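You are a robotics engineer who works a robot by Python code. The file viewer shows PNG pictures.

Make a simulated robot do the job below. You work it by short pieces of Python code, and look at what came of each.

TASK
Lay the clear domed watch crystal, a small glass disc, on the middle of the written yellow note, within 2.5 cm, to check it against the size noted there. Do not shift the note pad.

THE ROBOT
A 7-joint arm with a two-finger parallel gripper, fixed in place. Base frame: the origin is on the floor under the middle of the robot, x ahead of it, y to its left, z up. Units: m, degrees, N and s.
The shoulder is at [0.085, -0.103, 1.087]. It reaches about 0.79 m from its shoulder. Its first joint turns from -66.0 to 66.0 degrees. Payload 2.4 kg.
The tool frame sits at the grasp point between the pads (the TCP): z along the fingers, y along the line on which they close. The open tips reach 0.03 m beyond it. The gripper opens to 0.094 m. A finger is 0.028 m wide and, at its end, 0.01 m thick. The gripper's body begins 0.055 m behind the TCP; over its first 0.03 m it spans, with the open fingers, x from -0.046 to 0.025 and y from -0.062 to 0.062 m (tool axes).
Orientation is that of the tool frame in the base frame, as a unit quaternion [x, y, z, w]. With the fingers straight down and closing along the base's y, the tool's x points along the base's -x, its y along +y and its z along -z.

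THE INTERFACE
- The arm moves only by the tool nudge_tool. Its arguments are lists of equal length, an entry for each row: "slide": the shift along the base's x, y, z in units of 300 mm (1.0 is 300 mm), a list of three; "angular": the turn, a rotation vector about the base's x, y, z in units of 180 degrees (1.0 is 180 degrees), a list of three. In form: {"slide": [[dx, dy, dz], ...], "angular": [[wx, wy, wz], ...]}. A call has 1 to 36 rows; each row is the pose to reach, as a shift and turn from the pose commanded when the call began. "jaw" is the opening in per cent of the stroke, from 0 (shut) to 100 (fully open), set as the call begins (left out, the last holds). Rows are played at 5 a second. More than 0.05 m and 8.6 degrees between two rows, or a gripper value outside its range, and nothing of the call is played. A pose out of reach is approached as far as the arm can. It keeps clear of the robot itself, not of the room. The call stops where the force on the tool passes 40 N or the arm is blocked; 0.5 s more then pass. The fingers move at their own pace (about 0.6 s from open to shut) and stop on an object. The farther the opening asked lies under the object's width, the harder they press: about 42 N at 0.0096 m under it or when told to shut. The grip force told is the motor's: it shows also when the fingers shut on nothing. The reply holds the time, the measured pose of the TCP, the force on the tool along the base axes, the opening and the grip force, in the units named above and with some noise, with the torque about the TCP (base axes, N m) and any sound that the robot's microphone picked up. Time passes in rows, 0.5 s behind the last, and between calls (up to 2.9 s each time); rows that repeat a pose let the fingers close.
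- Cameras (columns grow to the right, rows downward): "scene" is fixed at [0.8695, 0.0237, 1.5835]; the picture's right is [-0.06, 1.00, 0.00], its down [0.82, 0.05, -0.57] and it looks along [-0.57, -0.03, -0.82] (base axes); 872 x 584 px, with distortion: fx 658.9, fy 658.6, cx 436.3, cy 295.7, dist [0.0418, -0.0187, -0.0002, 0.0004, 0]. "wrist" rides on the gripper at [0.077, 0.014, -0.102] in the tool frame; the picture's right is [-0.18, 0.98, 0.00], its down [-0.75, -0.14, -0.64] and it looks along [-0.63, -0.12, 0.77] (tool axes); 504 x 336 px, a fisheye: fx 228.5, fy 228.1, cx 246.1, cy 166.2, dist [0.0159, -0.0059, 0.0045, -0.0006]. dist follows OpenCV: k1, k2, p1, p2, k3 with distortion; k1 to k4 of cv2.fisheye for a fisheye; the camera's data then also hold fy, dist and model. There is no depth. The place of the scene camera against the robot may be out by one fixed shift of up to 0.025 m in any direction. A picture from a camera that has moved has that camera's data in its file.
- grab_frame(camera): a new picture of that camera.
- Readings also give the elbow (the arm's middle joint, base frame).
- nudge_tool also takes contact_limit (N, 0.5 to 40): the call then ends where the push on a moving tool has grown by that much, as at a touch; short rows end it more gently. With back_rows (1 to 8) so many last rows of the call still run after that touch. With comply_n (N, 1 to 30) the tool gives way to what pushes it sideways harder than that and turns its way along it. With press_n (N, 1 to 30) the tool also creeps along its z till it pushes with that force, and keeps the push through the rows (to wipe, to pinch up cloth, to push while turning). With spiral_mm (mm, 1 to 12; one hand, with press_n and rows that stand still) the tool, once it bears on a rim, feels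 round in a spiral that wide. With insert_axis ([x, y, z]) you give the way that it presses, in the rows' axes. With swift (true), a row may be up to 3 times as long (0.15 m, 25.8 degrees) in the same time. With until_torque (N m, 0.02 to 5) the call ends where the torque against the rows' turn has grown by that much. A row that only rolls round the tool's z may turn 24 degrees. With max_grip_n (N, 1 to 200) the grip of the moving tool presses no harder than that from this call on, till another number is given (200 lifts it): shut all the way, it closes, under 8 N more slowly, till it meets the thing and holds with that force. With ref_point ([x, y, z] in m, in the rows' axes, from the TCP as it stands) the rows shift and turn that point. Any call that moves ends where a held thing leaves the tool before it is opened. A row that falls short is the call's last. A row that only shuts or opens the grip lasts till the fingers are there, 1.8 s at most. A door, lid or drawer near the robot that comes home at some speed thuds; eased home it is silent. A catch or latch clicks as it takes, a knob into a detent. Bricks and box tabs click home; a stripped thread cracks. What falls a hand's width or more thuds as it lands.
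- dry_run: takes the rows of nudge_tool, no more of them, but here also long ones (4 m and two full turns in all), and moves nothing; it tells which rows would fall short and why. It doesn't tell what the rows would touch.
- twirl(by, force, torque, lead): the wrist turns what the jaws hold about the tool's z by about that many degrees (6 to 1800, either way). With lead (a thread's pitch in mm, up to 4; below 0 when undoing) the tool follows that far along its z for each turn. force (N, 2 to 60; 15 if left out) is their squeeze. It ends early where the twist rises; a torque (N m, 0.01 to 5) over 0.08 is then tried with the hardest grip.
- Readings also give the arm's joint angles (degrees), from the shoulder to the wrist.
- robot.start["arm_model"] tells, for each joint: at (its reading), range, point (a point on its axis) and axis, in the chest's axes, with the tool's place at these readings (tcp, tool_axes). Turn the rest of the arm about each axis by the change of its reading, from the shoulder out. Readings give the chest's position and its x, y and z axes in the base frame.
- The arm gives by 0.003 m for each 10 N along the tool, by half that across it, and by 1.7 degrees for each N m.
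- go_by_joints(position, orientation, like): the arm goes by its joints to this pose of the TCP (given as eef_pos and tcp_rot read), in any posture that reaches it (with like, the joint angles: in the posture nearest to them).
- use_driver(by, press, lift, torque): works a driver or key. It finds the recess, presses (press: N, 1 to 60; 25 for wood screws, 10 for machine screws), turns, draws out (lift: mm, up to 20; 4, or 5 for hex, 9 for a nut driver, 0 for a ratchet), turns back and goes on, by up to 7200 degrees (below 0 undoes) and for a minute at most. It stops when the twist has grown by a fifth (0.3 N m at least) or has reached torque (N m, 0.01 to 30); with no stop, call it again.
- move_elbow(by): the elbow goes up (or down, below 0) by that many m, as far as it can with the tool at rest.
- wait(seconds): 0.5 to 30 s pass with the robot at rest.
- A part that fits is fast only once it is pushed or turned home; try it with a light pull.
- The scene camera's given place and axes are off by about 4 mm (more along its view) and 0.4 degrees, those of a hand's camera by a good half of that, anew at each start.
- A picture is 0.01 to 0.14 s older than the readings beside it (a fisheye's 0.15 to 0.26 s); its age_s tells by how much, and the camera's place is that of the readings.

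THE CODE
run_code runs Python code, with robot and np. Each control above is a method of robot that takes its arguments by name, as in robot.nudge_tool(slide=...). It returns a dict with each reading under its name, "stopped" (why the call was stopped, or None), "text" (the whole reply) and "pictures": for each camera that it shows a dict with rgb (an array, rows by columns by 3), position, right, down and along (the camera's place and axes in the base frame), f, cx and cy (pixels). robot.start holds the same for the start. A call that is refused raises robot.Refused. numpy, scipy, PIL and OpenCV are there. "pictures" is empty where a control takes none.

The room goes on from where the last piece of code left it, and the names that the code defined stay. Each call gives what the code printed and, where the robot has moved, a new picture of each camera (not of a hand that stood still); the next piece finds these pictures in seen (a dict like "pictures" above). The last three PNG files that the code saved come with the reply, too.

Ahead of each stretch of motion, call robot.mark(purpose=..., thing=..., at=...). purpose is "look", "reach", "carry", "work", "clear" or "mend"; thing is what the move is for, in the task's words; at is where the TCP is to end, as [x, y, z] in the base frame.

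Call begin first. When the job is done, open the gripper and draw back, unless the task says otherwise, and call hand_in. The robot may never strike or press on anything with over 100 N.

Request:
begin()

```text
The code runs in /workdir/runs/start0.
t: 0.0
eef_pos: [0.302, -0.1328, 1.1246]
tcp_rot: [0.0, 1.0, -0.001, 0.001]
force: [0.3, -0.7, 0.0]
wrist_torque: [0.05, -0.01, -0.02]
gripper_width: 0.0942
grasp_force: 0.0
joint angles: [50.5, -42.8, -12.5, 127.0, 0.0, 65.4, -7.7]
elbow: [0.0517, -0.0964, 1.4091]
chest position: [-0.0006, -0.0008, 1.119]
chest axes: [[1.0, -0.0002, 0.0], [0.0002, 1.0, 0.0], [0.0, 0.0, 1.0]]
at 0 s; pictures: scene, wrist
```

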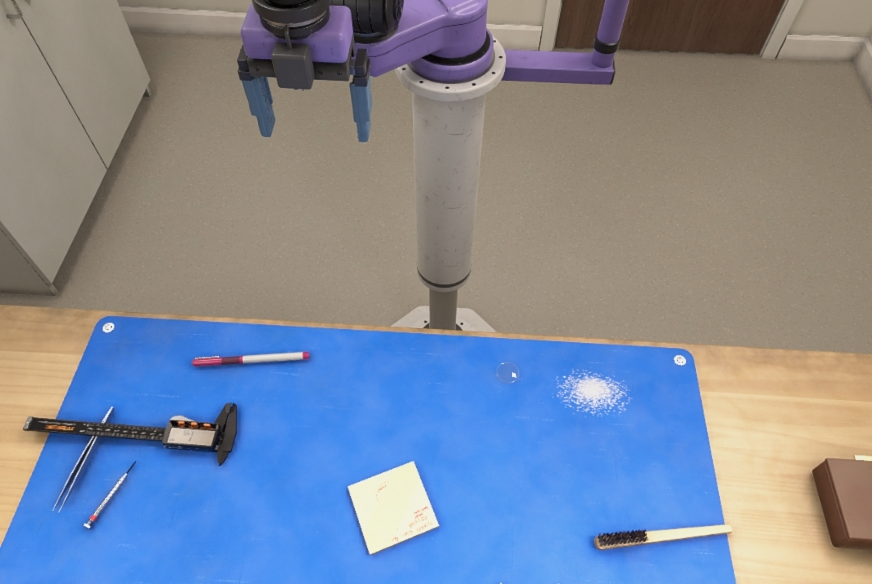

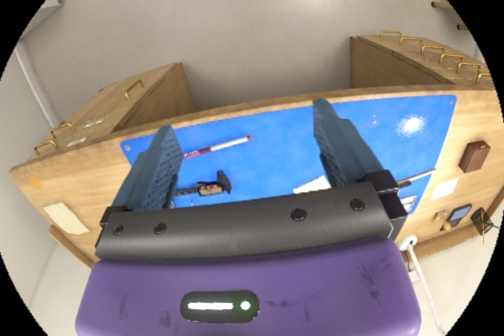

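```python
from PIL import Image
import cv2
print(robot.start.keys())
for k,v in robot.start.items():
    if k not in('pictures',): print(k,v)
for c,p in robot.start['pictures'].items():
    print(c,{k:(v if k!='rgb' else v.shape) for k,v in p.items()})
S=robot.start['pictures']['scene'];W=robot.start['pictures']['wrist']
def crop(p,box,sc,name):
    im=Image.fromarray(np.asarray(p['rgb'] if isinstance(p,dict) else p).astype(np.uint8)).crop(box)
    im=im.resize((im.width*sc,im.height*sc),Image.BICUBIC); im.save(name)
crop(S,(320,330,680,584),3,'a.png')
crop(S,(478,342,538,402),12,'b.png')
crop(W,(0,0,504,336),3,'c.png')
```

```text
dict_keys(['stopped', 'text', 't', 'eef_pos', 'tcp_rot', 'force', 'wrist_torque', 'gripper_width', 'grasp_force', 'joint angles', 'elbow', 'chest position', 'chest axes', 'pictures', 'arm_model'])
stopped None
text t: 0.0
eef_pos: [0.302, -0.1328, 1.1246]
tcp_rot: [0.0, 1.0, -0.001, 0.001]
force: [0.3, -0.7, 0.0]
wrist_torque: [0.05, -0.01, -0.02]
gripper_width: 0.0942
grasp_force: 0.0
joint angles: [50.5, -42.8, -12.5, 127.0, 0.0, 65.4, -7.7]
elbow: [0.0517, -0.0964, 1.4091]
chest position: [-0.0006, -0.0008, 1.119]
chest axes: [[1.0, -0.0002, 0.0], [0.0002, 1.0, 0.0], [0.0, 0.0, 1.0]]
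t 0.0
eef_pos [0.302, -0.1328, 1.1246]
tcp_rot [0.0, 1.0, -0.001, 0.001]
force [0.3, -0.7, 0.0]
wrist_torque [0.05, -0.01, -0.02]
gripper_width 0.0942
grasp_force 0.0
joint angles [50.5, -42.8, -12.5, 127.0, 0.0, 65.4, -7.7]
elbow [0.0517, -0.0964, 1.4091]
chest position [-0.0006, -0.0008, 1.119]
chest axes [[1.0, -0.0002, 0.0], [0.0002, 1.0, 0.0], [0.0, 0.0, 1.0]]
arm_model {'at': [50.51, -42.84, -12.45, 127.03, -0.01, 65.43, -7.66], 'range': [[-64.0, 64.0], [-129.0, 129.0], [-84.0, 118.0], [2.0, 147.0], [-164.0, 164.0], [-115.0, 115.0], [-172.0, 172.0]], 'point': [[0.0, 0.0, -0.113], [0.0852, -0.1034, -0.033], [0.0852, -0.1034, 0.0], [0.0486, -0.0985, 0.2901], [0.1371, -0.1104, 0.2784], [0.3018, -0.1326, 0.2024], [0.3018, -0.1326, 0.1394]], 'axis': [[0.0, 0.0, -1.0], [0.0, 0.0, -1.0], [0.1335, 0.9911, 0.0], [0.1335, 0.9911, 0.0], [0.9013, -0.1214, -0.4159], [0.1334, 0.9911, -0.0001], [-0.0001, -0.0001, -1.0]], 'slides': [False, False, False, False, False, False, False], 'tcp': [0.3018, -0.1326, 0.0044], 'tool_axes': [[-1.0, 0.0002, 0.0001], [0.0002, 1.0, -0.0001], [-0.0001, -0.0001, -1.0]]}
scene {'position': array([0.8695, 0.0237, 1.5835]), 'right': array([-0.0614,  0.9981,  0.    ]), 'down': array([ 0.8216,  0.0505, -0.5679]), 'along': array([-0.5668, -0.0348, -0.8231]), 'f': 658.9, 'cx': 436.3, 'cy': 295.7, 'fy': 658.6, 'dist': array([ 0.0418, -0.0187, -0.0002,  0.0004,  0.    ]), 'model': 'radial', 'age_s': 0.113, 'rgb': (584, 872, 3)}
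wrist {'position': array([ 0.2254, -0.1191,  1.227 ]), 'right': array([0.1831, 0.9831, 0.0012]), 'down': array([ 0.754 , -0.1411,  0.6415]), 'along': array([ 0.6308, -0.1166, -0.7672]), 'f': 228.5, 'cx': 246.1, 'cy': 166.2, 'fy': 228.1, 'dist': array([ 0.0159, -0.0059,  0.0045, -0.0006]), 'model': 'fisheye', 'age_s': 0.206, 'rgb': (336, 504, 3)}
at 0 s; pictures: a.png, b.png, c.png
```

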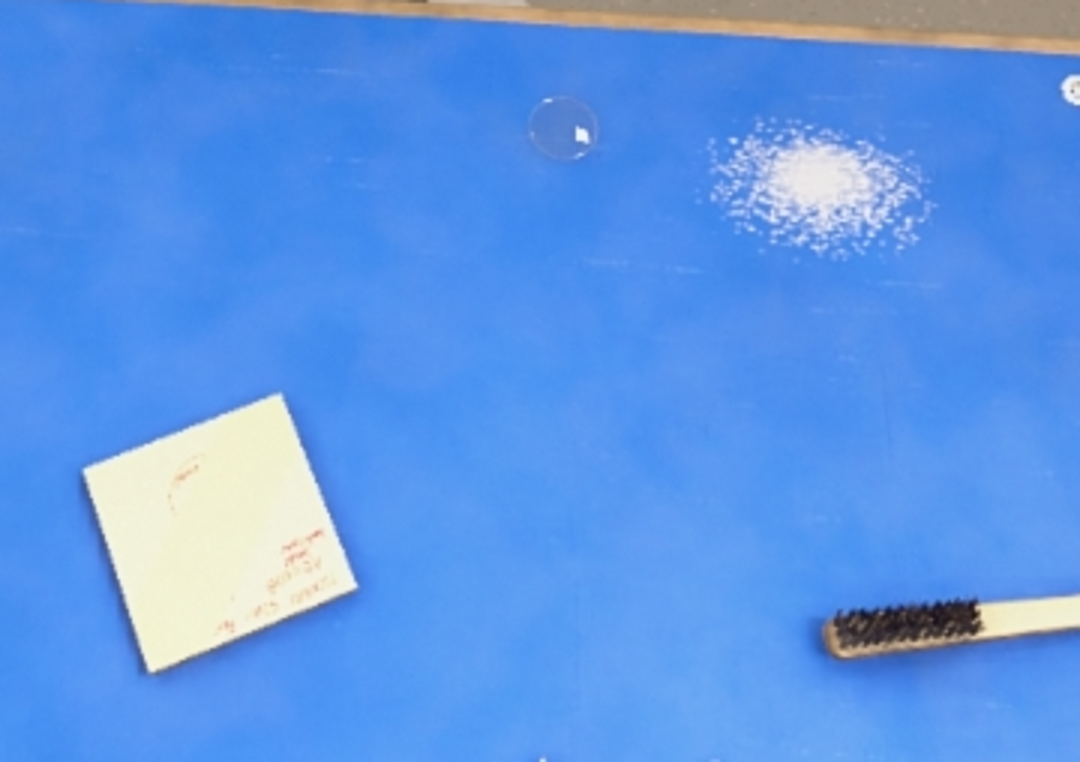

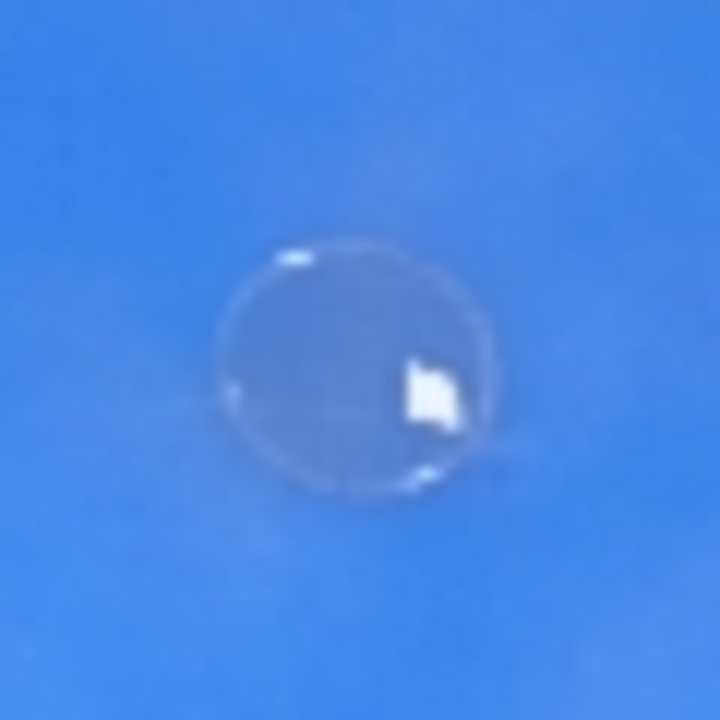

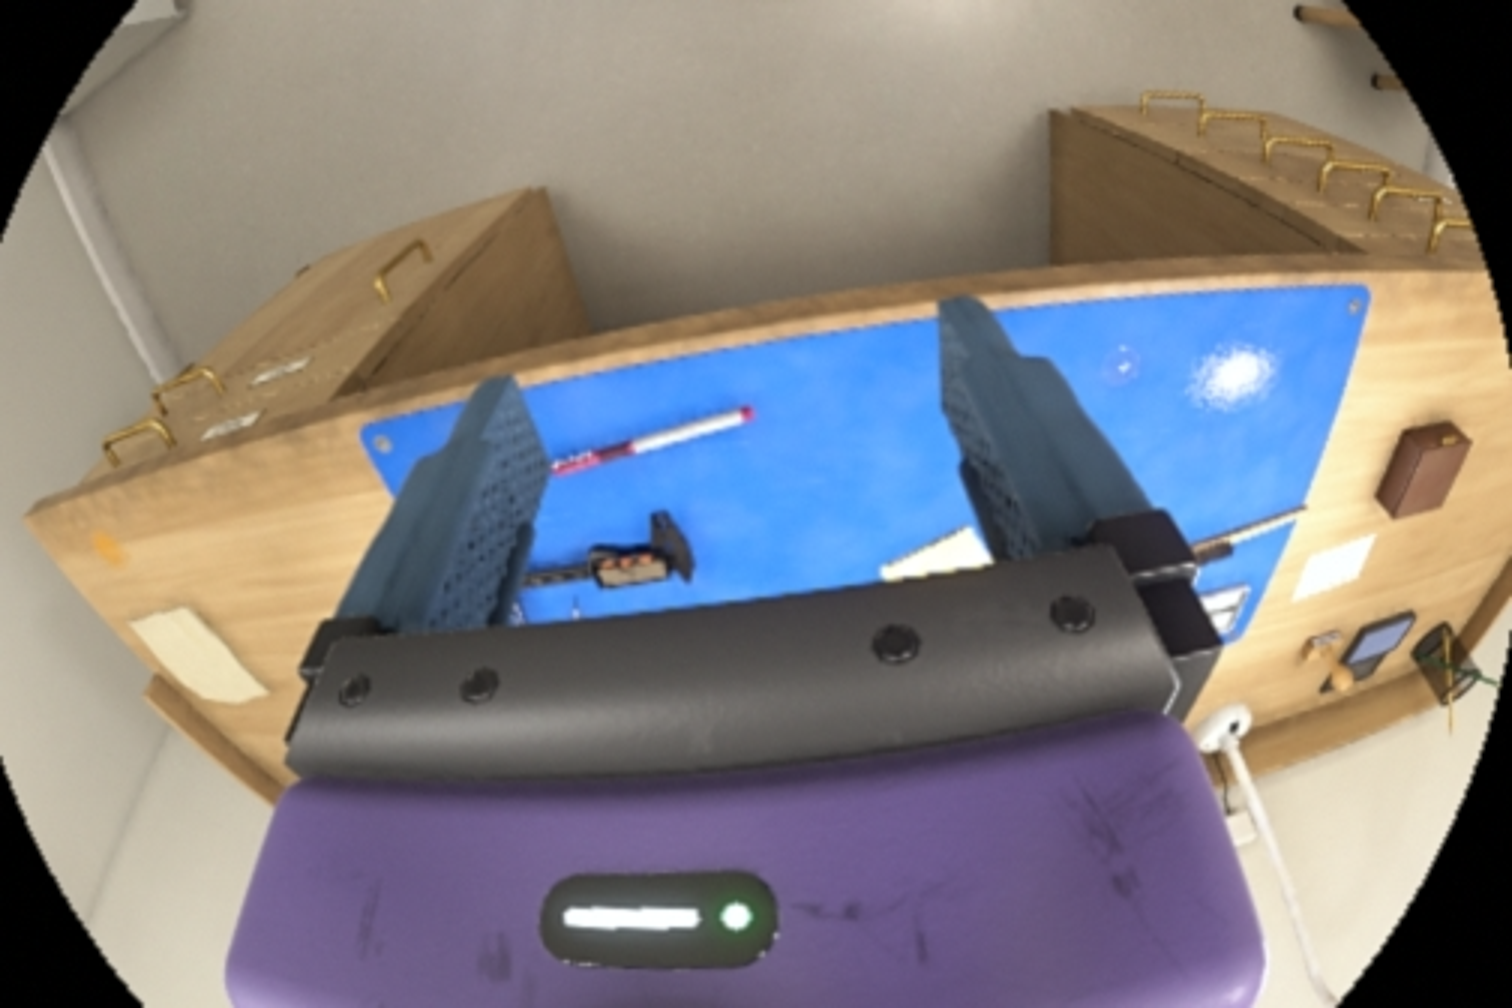

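```python
def K(p): return np.array([[p['f'],0,p['cx']],[0,p['fy'],p['cy']],[0,0,1.]])
def Rm(p): return np.array([p['right'],p['down'],p['along']]).T
def ray(p,uv):
    pt=np.array(uv,float).reshape(-1,1,2)
    if p['model']=='fisheye': n=cv2.fisheye.undistortPoints(pt,K(p),np.array(p['dist'],float))
    else: n=cv2.undistortPoints(pt,K(p),np.array(p['dist'],float))
    d=Rm(p)@np.array([n[0,0,0],n[0,0,1],1.]); return np.array(p['position'],float),d/np.linalg.norm(d)
def proj(p,X):
    Xc=(np.array(X,float).reshape(-1,3)-p['position'])@Rm(p)
    if p['model']=='fisheye': u,_=cv2.fisheye.projectPoints(Xc.reshape(-1,1,3),np.zeros(3),np.zeros(3),K(p),np.array(p['dist'],float))
    else: u,_=cv2.projectPoints(Xc,np.zeros(3),np.zeros(3),K(p),np.array(p['dist'],float))
    return u.reshape(-1,2)
def onz(p,uv,z):
    o,d=ray(p,uv); return o+d*(z-o[2])/d[2]
def tri(obs):
    A=np.zeros((3,3));b=np.zeros(3);rs=[ray(p,uv) for p,uv in obs]
    for o,d in rs:
        M=np.eye(3)-np.outer(d,d);A+=M;b+=M@o
    X=np.linalg.solve(A,b)
    return X,[np.linalg.norm(np.cross(X-o,d)) for o,d in rs]
np.set_printoptions(precision=4,suppress=True)
def avg(cam,n=8):
    fr=[robot.grab_frame(camera=cam) for i in range(n)]
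    ps=[f['pictures'][cam] for f in fr]
    p=dict(ps[-1]); p['rgb']=np.mean([q['rgb'].astype(float) for q in ps],0)
    for k in('position','right','down','along'): p[k]=np.mean([q[k] for q in ps],0)
    return p
S0=avg('scene');W0=avg('wrist')
w=lambda x,y:((x+.5)/3-.5,(y+.5)/3-.5)
pairs={'disc':((507.3,372.2),w(1122,364)),'snapL':((108,327),w(381,443)),'snapR':((679.5,359.5),w(1354,305)),'penend':((310,355.5),w(754,412)),'notecorner':((413,461),w(970,528)),'notec2':((347.5,486),w(880,570)),'powder':((593,390),w(1233,373)),'brush':((731,528),w(1305,508))}
for k,(a,b) in pairs.items(): print(k,*tri([(S0,a),(W0,b)]))
crop(S0,(335,450,455,565),8,'a.png')
crop(S0,(440,534,640,584),6,'b.png')
crop(W0,(340,80,504,260),6,'c.png')
```

```text
disc [0.4687 0.0961 0.8462] [np.float64(0.008096626060407754), np.float64(0.008096626060407707)]
snapL [ 0.4374 -0.4313  0.8442] [np.float64(0.0018301553590609333), np.float64(0.001830155359061033)]
snapR [0.4345 0.3136 0.8465] [np.float64(0.008433776481794563), np.float64(0.008433776481794596)]
penend [ 0.4657 -0.1577  0.8489] [np.float64(0.0043054278177241485), np.float64(0.004305427817724164)]
notecorner [ 0.5958 -0.0135  0.852 ] [np.float64(0.006545257703262031), np.float64(0.0065452577032620056)]
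notec2 [ 0.6294 -0.0851  0.8506] [np.float64(0.005894076833734144), np.float64(0.005894076833734123)]
powder [0.4865 0.2003 0.8455] [np.float64(0.006630256875238478), np.float64(0.006630256875238459)]
brush [0.644  0.3359 0.8491] [np.float64(0.007547116387137215), np.float64(0.007547116387137169)]
at 0 s; pictures: a.png, b.png, c.png
```

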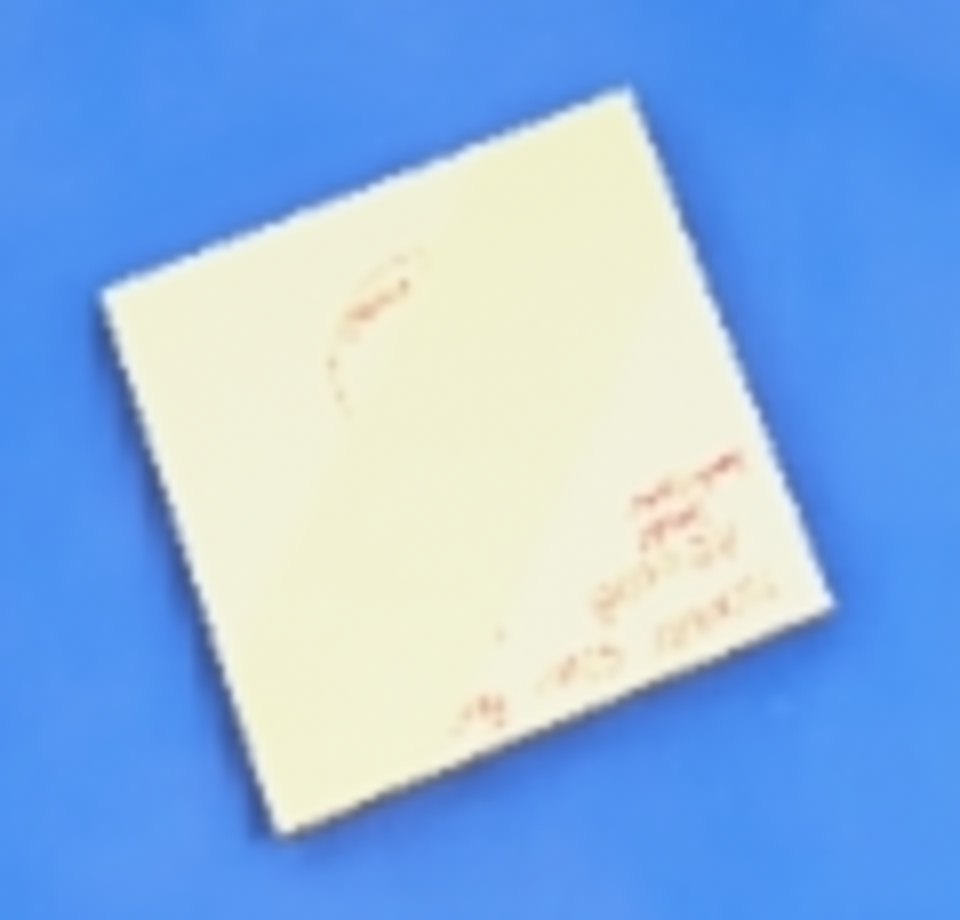

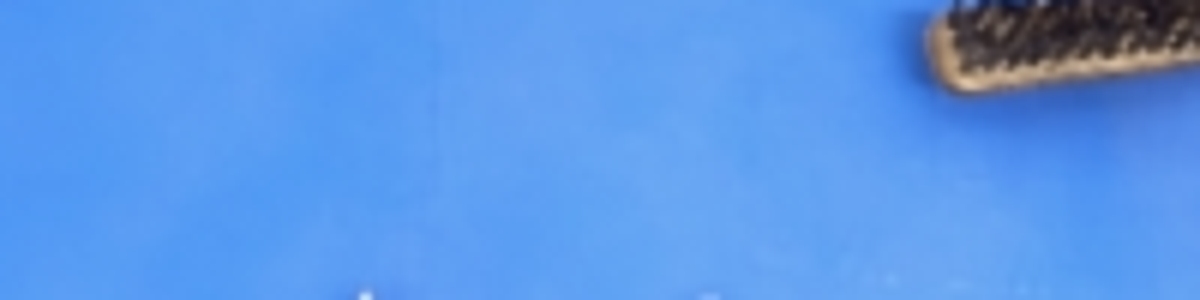

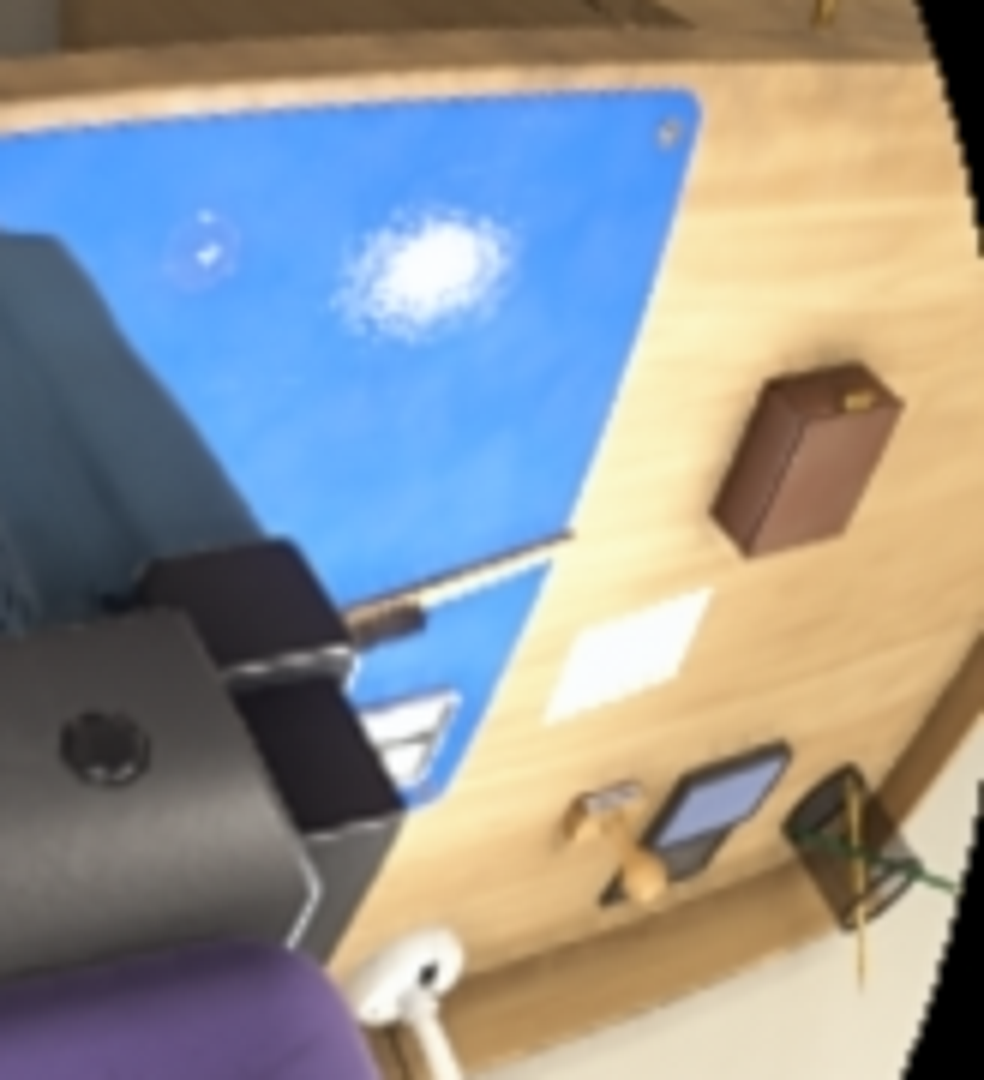

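```python
crop(S0,(225,50,395,160),7,'a.png')
tcp=np.array(robot.start['eef_pos'])
for sy in(-1,1):
    for dy in(.0471,.0571):
        print(sy,dy,[ (proj(S0,tcp+[dx,sy*dy,-.03])[0], proj(W0,tcp+[dx,sy*dy,-.03])[0]) for dx in(-.01,.01)])
from scipy.optimize import least_squares
from scipy.spatial.transform import Rotation as Ro
def adj(p,t,r):
    q=dict(p);q['position']=p['position']+t;R=Ro.from_rotvec(r).as_matrix()
    for k in('right','down','along'): q[k]=R@p[k]
    return q
crop(W0,(90,85,400,225),4,'b.png')
```

```text
-1 0.0471 [(array([285.5594, 109.621 ]), array([176.5033, 128.1576])), (array([282.125 , 121.7576]), array([185.8785, 151.1156]))]
-1 0.0571 [(array([276.6289, 109.2113]), array([163.748 , 130.8876])), (array([273.0574, 121.3375]), array([173.6862, 153.2617]))]
1 0.0471 [(array([369.861 , 113.3761]), array([315.628 , 105.2085])), (array([367.7161, 125.6146]), array([316.1671, 131.1061]))]
1 0.0571 [(array([378.8353, 113.7632]), array([330.1959, 103.5218])), (array([376.8273, 126.0129]), array([329.7932, 129.3225]))]
at 0 s; pictures: a.png, b.png
```

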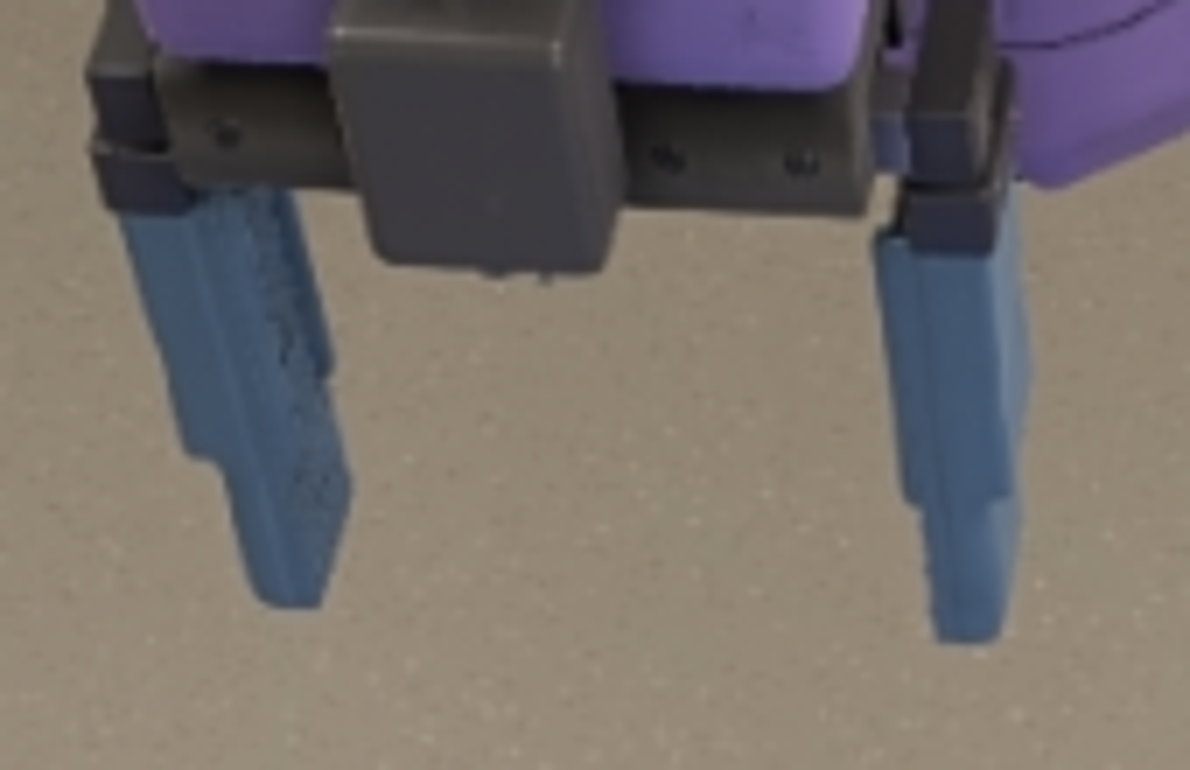

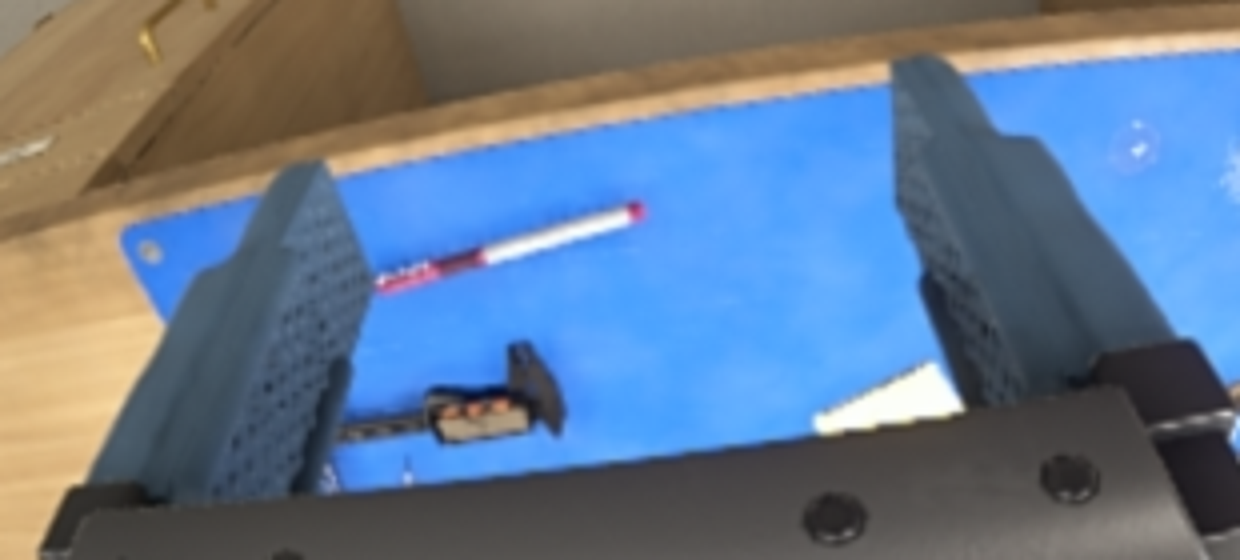

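```python
tipobs=[(tcp+[.013,-.0471,-.03],(270.5,136.2)),(tcp+[.013,.0471,-.03],(358.1,141.4))]
pairs['disc']=((507.3,372.2),(340+203/6-.5,80+251/6-.5))
names=list(pairs)
X0=np.array([tri([(S0,a),(W0,b)])[0] for a,b in pairs.values()])
def res(v):
    s=adj(S0,v[:3],v[3:6]);ww=adj(W0,v[6:9],v[9:12]);X=v[12:].reshape(-1,3)
    r=[v[:3]/.015,v[3:6]/np.radians(.35),v[6:9]/.002,v[9:12]/np.radians(.25)]
    for P,uv in tipobs: r.append((proj(s,P)[0]-uv)/1.)
    for x,(a,b) in zip(X,pairs.values()):
        r+= [(proj(s,x)[0]-a)/1.,(proj(ww,x)[0]-b)/.7]
    r.append((X[[0,1,2,6],2]-X[[0,1,2,6],2].mean())/.002)
    return np.concatenate(r)
o=least_squares(res,np.r_[np.zeros(12),X0.ravel()],x_scale=.01)
print(o.x[:12],o.cost)
for n,x in zip(names,o.x[12:].reshape(-1,3)):print(n,x)
Sa=adj(S0,o.x[:3],o.x[3:6])
nc=[(335+x/8-.5,450+y/8-.5) for x,y in[(100,291),(630,85),(836,603),(280,838)]]
zz=o.x[12:].reshape(-1,3)[4,2]
C=np.array([onz(Sa,c,zz) for c in nc]);print(C,C.mean(0),np.linalg.norm(C-np.roll(C,1,0),axis=1))
print(np.linalg.norm(onz(Sa,(495.7,372),zz-.005)-onz(Sa,(518.9,372),zz-.005)))
def path(pts,rots=None,step=.035,n=None):
    # smooth (Bezier) path of shifts from the commanded pose, eased at both ends
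    P=np.array([[0,0,0]]+[list(p) for p in pts],float)
    from scipy.special import comb
    t=np.linspace(0,1,400);m=len(P)-1
    B=sum(comb(m,i)*(t**i*(1-t)**(m-i))[:,None]*P[i] for i in range(m+1))
    s=np.r_[0,np.cumsum(np.linalg.norm(np.diff(B,axis=0),axis=1))]
    rv=np.zeros(3) if rots is None else np.array(rots,float)
    if n is None: n=int(max(3,np.ceil(1.5*s[-1]/step),np.ceil(1.5*np.linalg.norm(rv)/7)))
    u=np.arange(1,n+1)/n;e=3*u**2-2*u**3
    Q=np.array([np.interp(e*s[-1],s,B[:,k]) for k in range(3)]).T
    return dict(slide=(Q/.3).tolist(),angular=(e[:,None]*rv/180).tolist())
D=o.x[12:15]
print(robot.dry_run(**path([np.array([D[0],D[1],D[2]+.11])-tcp]))['text'])
print(robot.dry_run(slide=((np.array([[D[0],D[1],D[2]+.11],[D[0],D[1],D[2]+.025],[D[0],D[1],D[2]+.08],list(C.mean(0)+[0,0,.08]),list(C.mean(0)+[0,0,.025])])-tcp)/.3).tolist(),angular=[[0,0,0]]*5)['text'])
```

```text
[-0.0202  0.0074 -0.      0.0025  0.0018  0.0018 -0.0003  0.0007  0.0003
  0.0021 -0.0001 -0.0008] 2.9367009124161894
disc [0.4588 0.0964 0.861 ]
snapL [ 0.4266 -0.4138  0.8615]
snapR [0.4262 0.3099 0.8607]
penend [ 0.4538 -0.15    0.8657]
notecorner [ 0.5811 -0.0101  0.8659]
notec2 [ 0.6134 -0.0799  0.8643]
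powder [0.4763 0.199  0.8603]
brush [0.6304 0.332  0.8632]
[[ 0.6138 -0.0803  0.8659]
 [ 0.5801 -0.01    0.8659]
 [ 0.6492  0.0232  0.8659]
 [ 0.6833 -0.0469  0.8659]] [ 0.6316 -0.0285  0.8659] [0.0771 0.0779 0.0767 0.0779]
0.028605730047861842
every row is in reach
every row is in reach
at 0 s; pictures: scene, wrist
```

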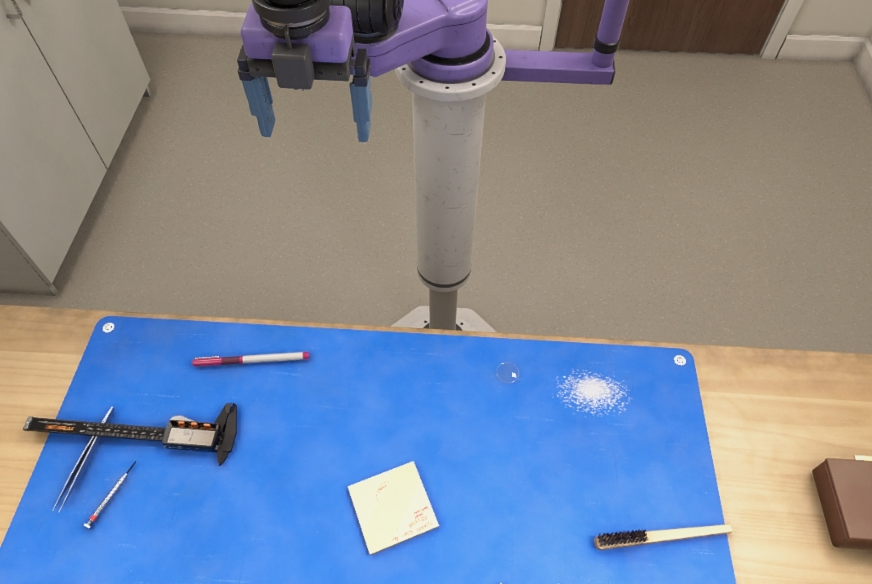

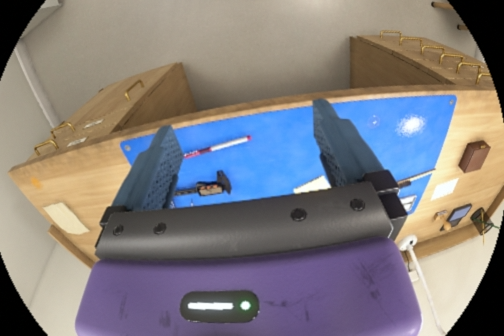

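```python
cmd=np.array([0.3018,-0.1328,1.1240])
tgt=np.array([0.458,0.096,0.965])
robot.mark(purpose='reach',thing='clear domed watch crystal',at=[0.458,0.096,0.891])
d=tgt-cmd
r=robot.nudge_tool(**path([d*[.9,.9,.45],d],step=.04),jaw=55);cmd=tgt
print(r['text'])
S1=avg('scene');W1=avg('wrist')
crop(W1,(0,0,504,336),3,'a.png')
crop(S1,(420,200,620,400),5,'b.png')
```

```text
t: 3.1
eef_pos: [0.4584, 0.0965, 0.9639]
tcp_rot: [0.0, 1.0, -0.001, 0.0]
force: [-1.2, -0.6, 0.2]
wrist_torque: [-0.05, 0.03, 0.0]
gripper_width: 0.0516
grasp_force: 0.1
joint angles: [18.7, -41.5, 30.7, 110.8, 0.0, 38.6, 22.8]
elbow: [0.2869, 0.0227, 1.3577]
joints allow a turn about the tool's z of: [160.0, -200.0]
chest position: [-0.0006, -0.0008, 1.119]
chest axes: [[1.0, 0.0, 0.0], [0.0, 1.0, 0.0], [0.0, 0.0, 1.0]]
at 3 s; pictures: scene, wrist, a.png, b.png
```

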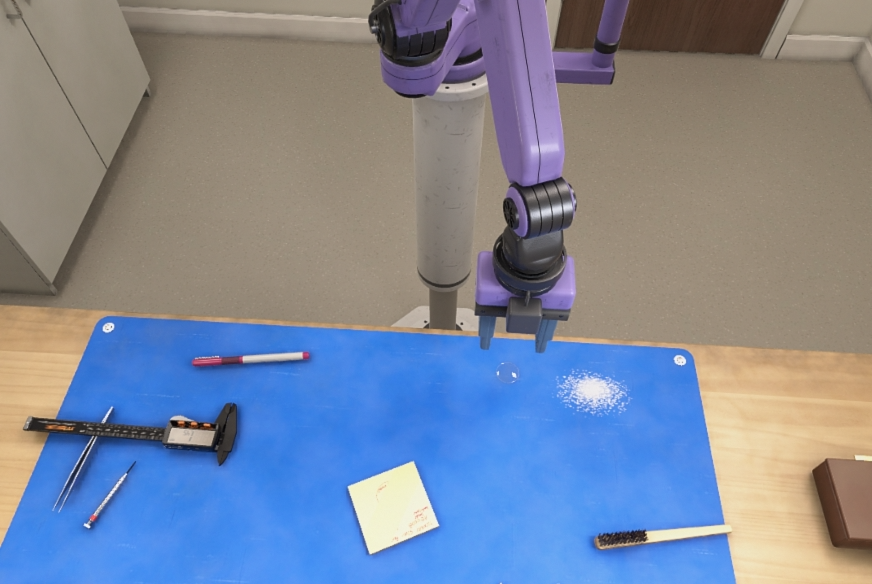

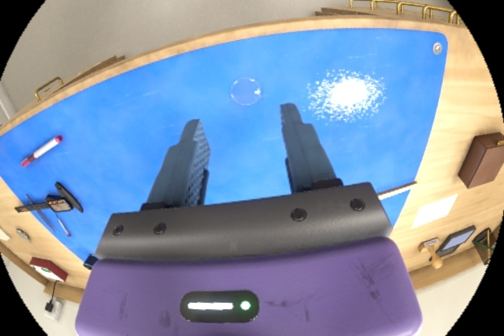

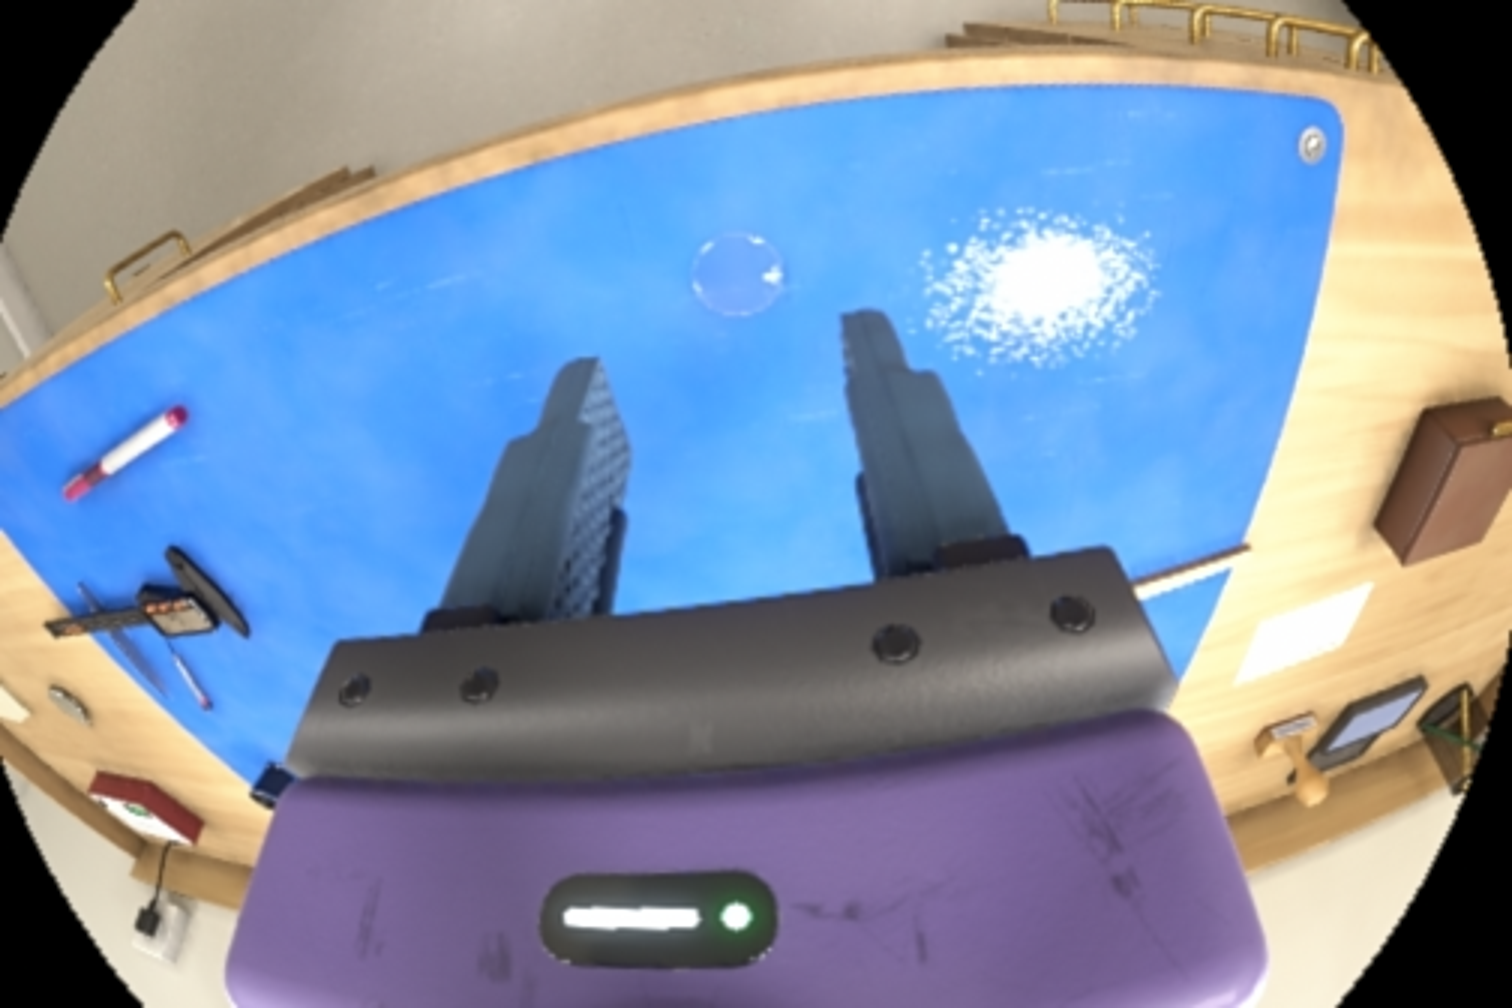

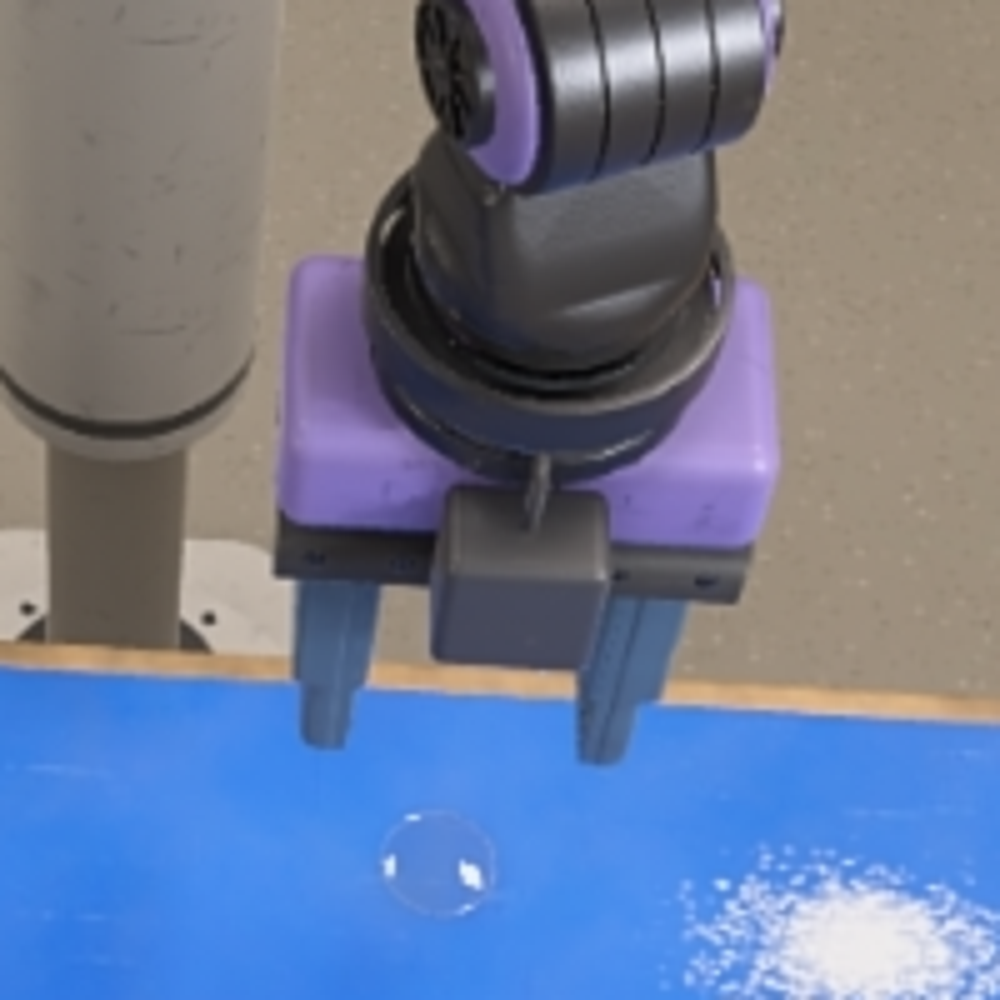

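```python
crop(W1,(221,66,271,116),16,'a.png')
tcp1=np.array([0.4583,0.0963,0.9642])
tipobs=tipobs[:2]+[(tcp1+[.013,-.0258,-.03],(420+343/5-.5,200+749/5-.5)),(tcp1+[.013,.0258,-.03],(420+580/5-.5,200+764/5-.5))]
w1={'disc':w(738,274),'snapR':w(1312,144),'penend':w(186,410),'powder':w(1043,283),'brush':w(1249,547)}
def res(v):
    s=adj(S0,v[:3],v[3:6]);ww=adj(W0,v[6:9],v[9:12]);w_1=adj(W1,v[6:9],v[9:12]);X=v[12:].reshape(-1,3)
    r=[v[:3]/.015,v[3:6]/np.radians(.35),v[6:9]/.002,v[9:12]/np.radians(.25)]
    for P,uv in tipobs: r.append((proj(s,P)[0]-uv)/1.)
    for n,x,(a,b) in zip(names,X,pairs.values()):
        k=2 if n=='powder' else 1
        r+= [(proj(s,x)[0]-a)/1./k,(proj(ww,x)[0]-b)/.7/k]
        if n in w1:r.append((proj(w_1,x)[0]-w1[n])/.7/k)
    r.append((X[[0,1,2,6],2]-X[[0,1,2,6],2].mean())/.002)
    return np.concatenate(r)
o=least_squares(res,o.x,x_scale=.01)
print(o.x[:12],o.cost)
for n,x in zip(names,o.x[12:].reshape(-1,3)):print(n,x)
for n in w1: print(n,tri([(W0,pairs[n][1]),(W1,w1[n])]))
for z in(.855,.86,.865,.87):print(z,onz(W1,w1['disc'],z),np.linalg.norm(onz(W1,w(692,278),z)-onz(W1,w(784,270),z)))
print(W1['position'])
for sy in(-1,1): print([proj(W1,tcp1+[dx,sy*.0258,-.03])[0]*3+1 for dx in(-.014,-.01,0,.014)])
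```

```text
[-0.0177  0.0095  0.001   0.0018  0.0031  0.0031 -0.0011  0.0022  0.0014
 -0.0004  0.0018 -0.0009] 6.4083931512443355
disc [0.4586 0.0973 0.8598]
snapL [ 0.4266 -0.4151  0.8601]
snapR [0.4259 0.3118 0.8592]
penend [ 0.4535 -0.1497  0.8625]
notecorner [ 0.5815 -0.0091  0.8642]
notec2 [ 0.614  -0.0792  0.8626]
powder [0.4761 0.1994 0.8592]
brush [0.6305 0.3344 0.8602]
disc (array([0.4589, 0.0954, 0.8607]), [np.float64(0.000331537311453163), np.float64(0.0003315373114532611)])
snapR (array([0.4275, 0.3118, 0.8567]), [np.float64(0.000767581316747129), np.float64(0.0007675813167472625)])
penend (array([ 0.4559, -0.1521,  0.8608]), [np.float64(0.001028510878253084), np.float64(0.001028510878253108)])
powder (array([0.4769, 0.1965, 0.8588]), [np.float64(0.0003185868499938325), np.float64(0.0003185868499936264)])
brush (array([0.6309, 0.331 , 0.8605]), [np.float64(0.0006574932129325312), np.float64(0.0006574932129325247)])
0.855 [0.4614 0.0948 0.855 ] 0.02990783075009389
0.86 [0.4595 0.0952 0.86  ] 0.02919911438160825
0.865 [0.4577 0.0955 0.865 ] 0.0284903980131226
0.87 [0.4558 0.0959 0.87  ] 0.027781681644636968
[0.382  0.1104 1.066 ]
[array([612.5226, 353.5528]), array([617.5552, 369.1658]), array([629.7371, 406.5906]), array([645.7791, 455.1129])]
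[array([849.862 , 313.3965]), array([851.8029, 330.1742]), array([856.2434, 370.3446]), array([861.5602, 422.3123])]
at 3 s; pictures: a.png
```

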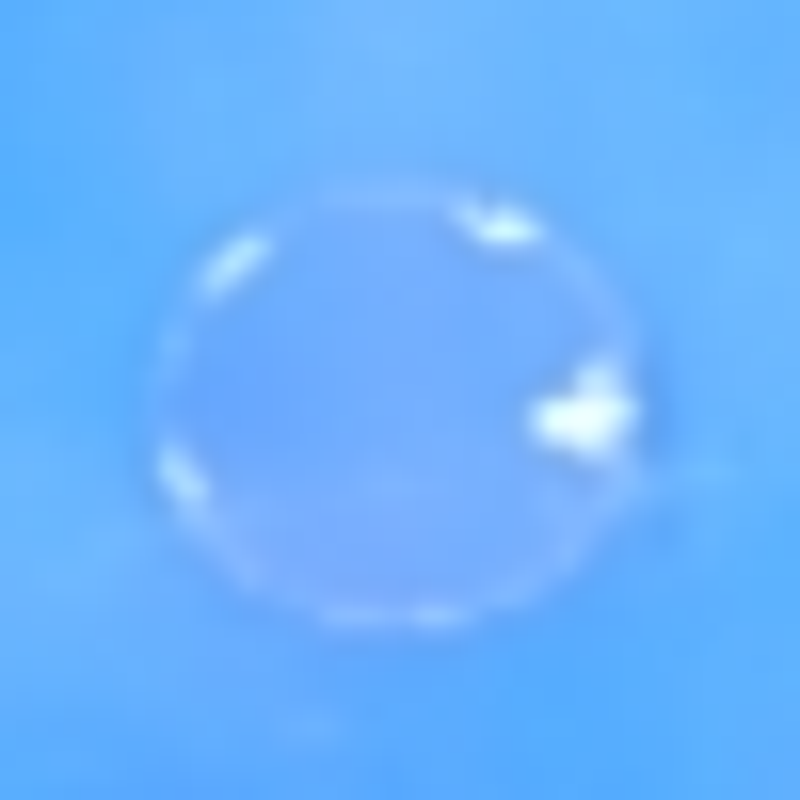

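```python
tgt=np.array([0.4583,0.0973,0.900])
r=robot.nudge_tool(**path([tgt-cmd],n=5));cmd=tgt
print(r['text'])
S2=avg('scene');W2=avg('wrist')
crop(W2,(170,70,330,190),7,'a.png')
crop(S2,(457,320,557,400),10,'b.png')
```

```text
t: 4.5
eef_pos: [0.4581, 0.0978, 0.8992]
tcp_rot: [0.0, 1.0, -0.001, 0.0]
force: [0.2, 0.3, 0.0]
wrist_torque: [0.04, 0.01, 0.0]
gripper_width: 0.0516
grasp_force: 0.0
joint angles: [18.3, -41.1, 40.9, 111.3, 0.0, 28.0, 22.8]
elbow: [0.3211, 0.0391, 1.3234]
joints allow a turn about the tool's z of: [160.0, -200.0]
chest position: [-0.0006, -0.0008, 1.119]
chest axes: [[1.0, 0.0, 0.0], [0.0, 1.0, 0.0], [0.0, 0.0, 1.0]]
at 4 s; pictures: scene, wrist, a.png, b.png
```

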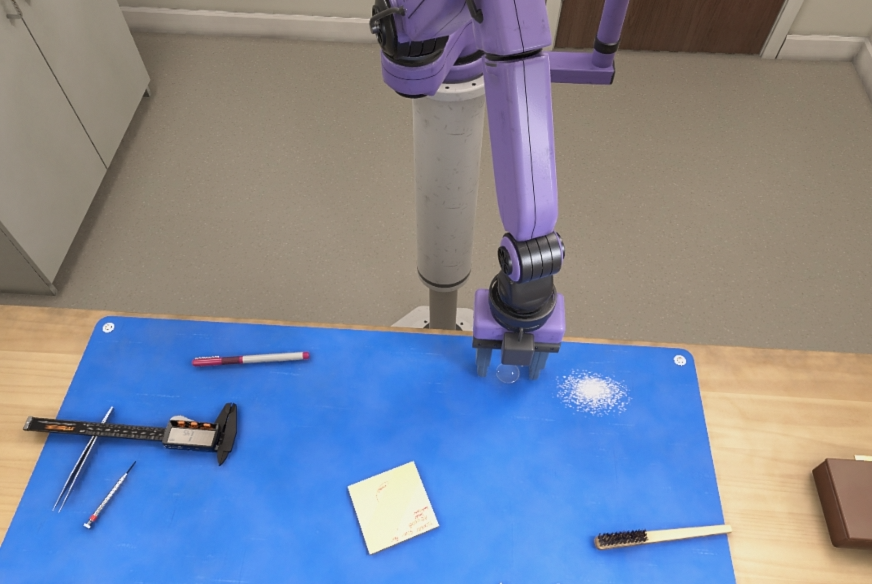

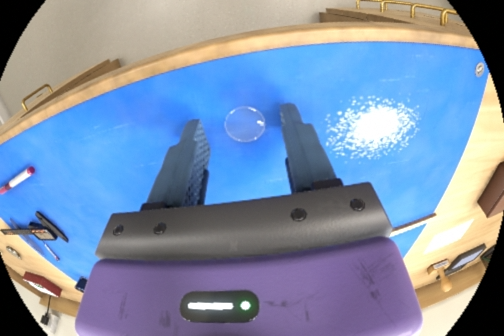

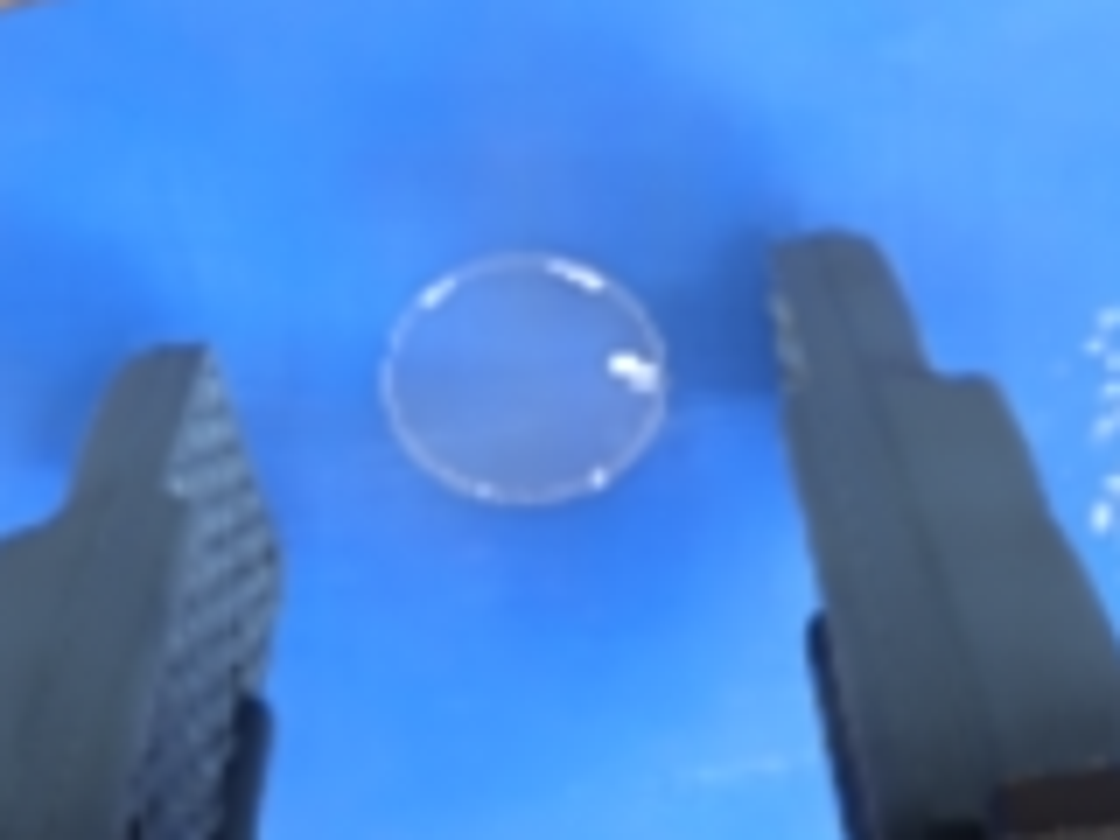

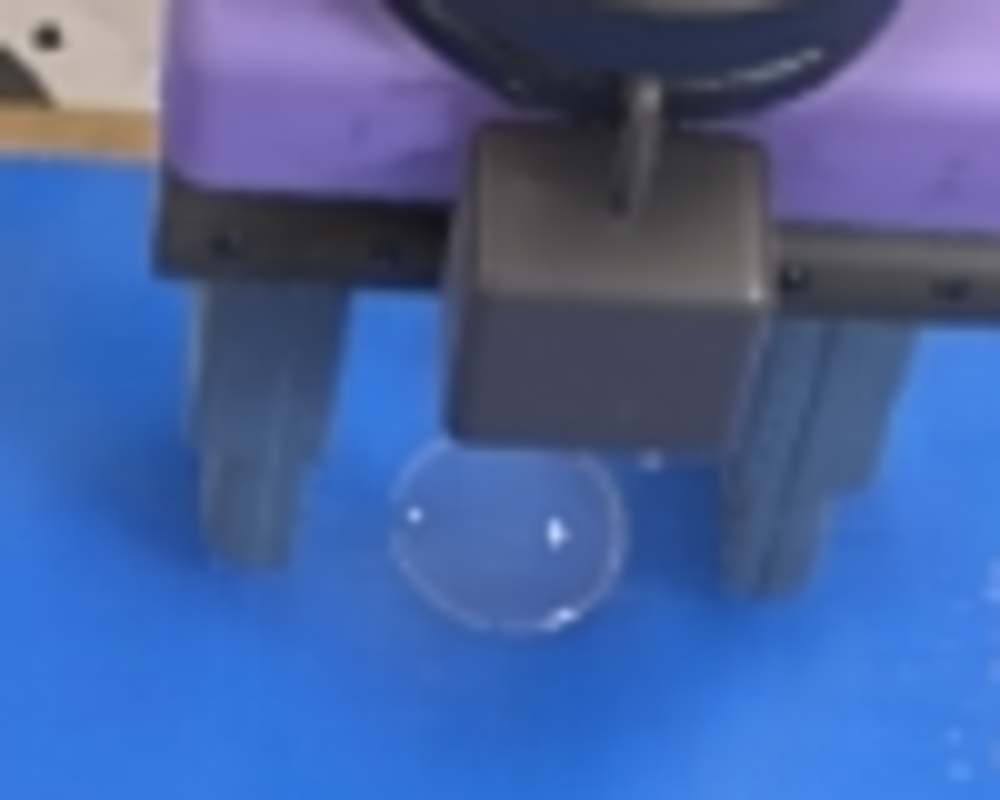

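```python
c2=(170+524/7-.5,70+378/7-.5)
print(tri([(W0,pairs['disc'][1]),(W1,w1['disc']),(W2,c2)]),onz(W2,c2,.860))
zs=[.003,.0055,.007]+list(np.arange(.008,.0181,.001))
r=robot.nudge_tool(slide=[[0,0,-z/.3] for z in zs],angular=[[0,0,0]]*len(zs),contact_limit=2.5)
print(r['text'])
fr=[robot.grab_frame(camera='wrist') for i in range(8)]
print(fr[0].keys(), fr[0]['text'])
S3=avg('scene');W3=avg('wrist')
crop(W3,(170,70,330,190),7,'a.png')
crop(S3,(457,320,557,400),10,'b.png')
```

```text
(array([0.4588, 0.0955, 0.8603]), [np.float64(0.0001673388666190412), np.float64(0.0006387745922149091), np.float64(0.0006300990302735691)]) [0.4582 0.0956 0.86  ]
t: 6.4
eef_pos: [0.4583, 0.0973, 0.8915]
tcp_rot: [0.0, 1.0, -0.001, 0.0]
force: [0.0, -0.2, 0.4]
wrist_torque: [0.02, -0.01, -0.01]
gripper_width: 0.0516
grasp_force: 0.1
joint angles: [18.2, -41.0, 42.1, 111.1, 0.0, 26.8, 22.8]
elbow: [0.3283, 0.0433, 1.3205]
joints allow a turn about the tool's z of: [160.0, -200.0]
chest position: [-0.0006, -0.0008, 1.119]
chest axes: [[1.0, 0.0, 0.0], [0.0, 1.0, 0.0], [0.0, 0.0, 1.0]]
stopped in row 7: the force on the tool changed by as much as was asked; the commanded pose now lies on the row's line, as far along as the tool got
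dict_keys(['stopped', 'text', 'taken', 'pictures']) taken
at 6 s; pictures: scene, wrist, a.png, b.png
```

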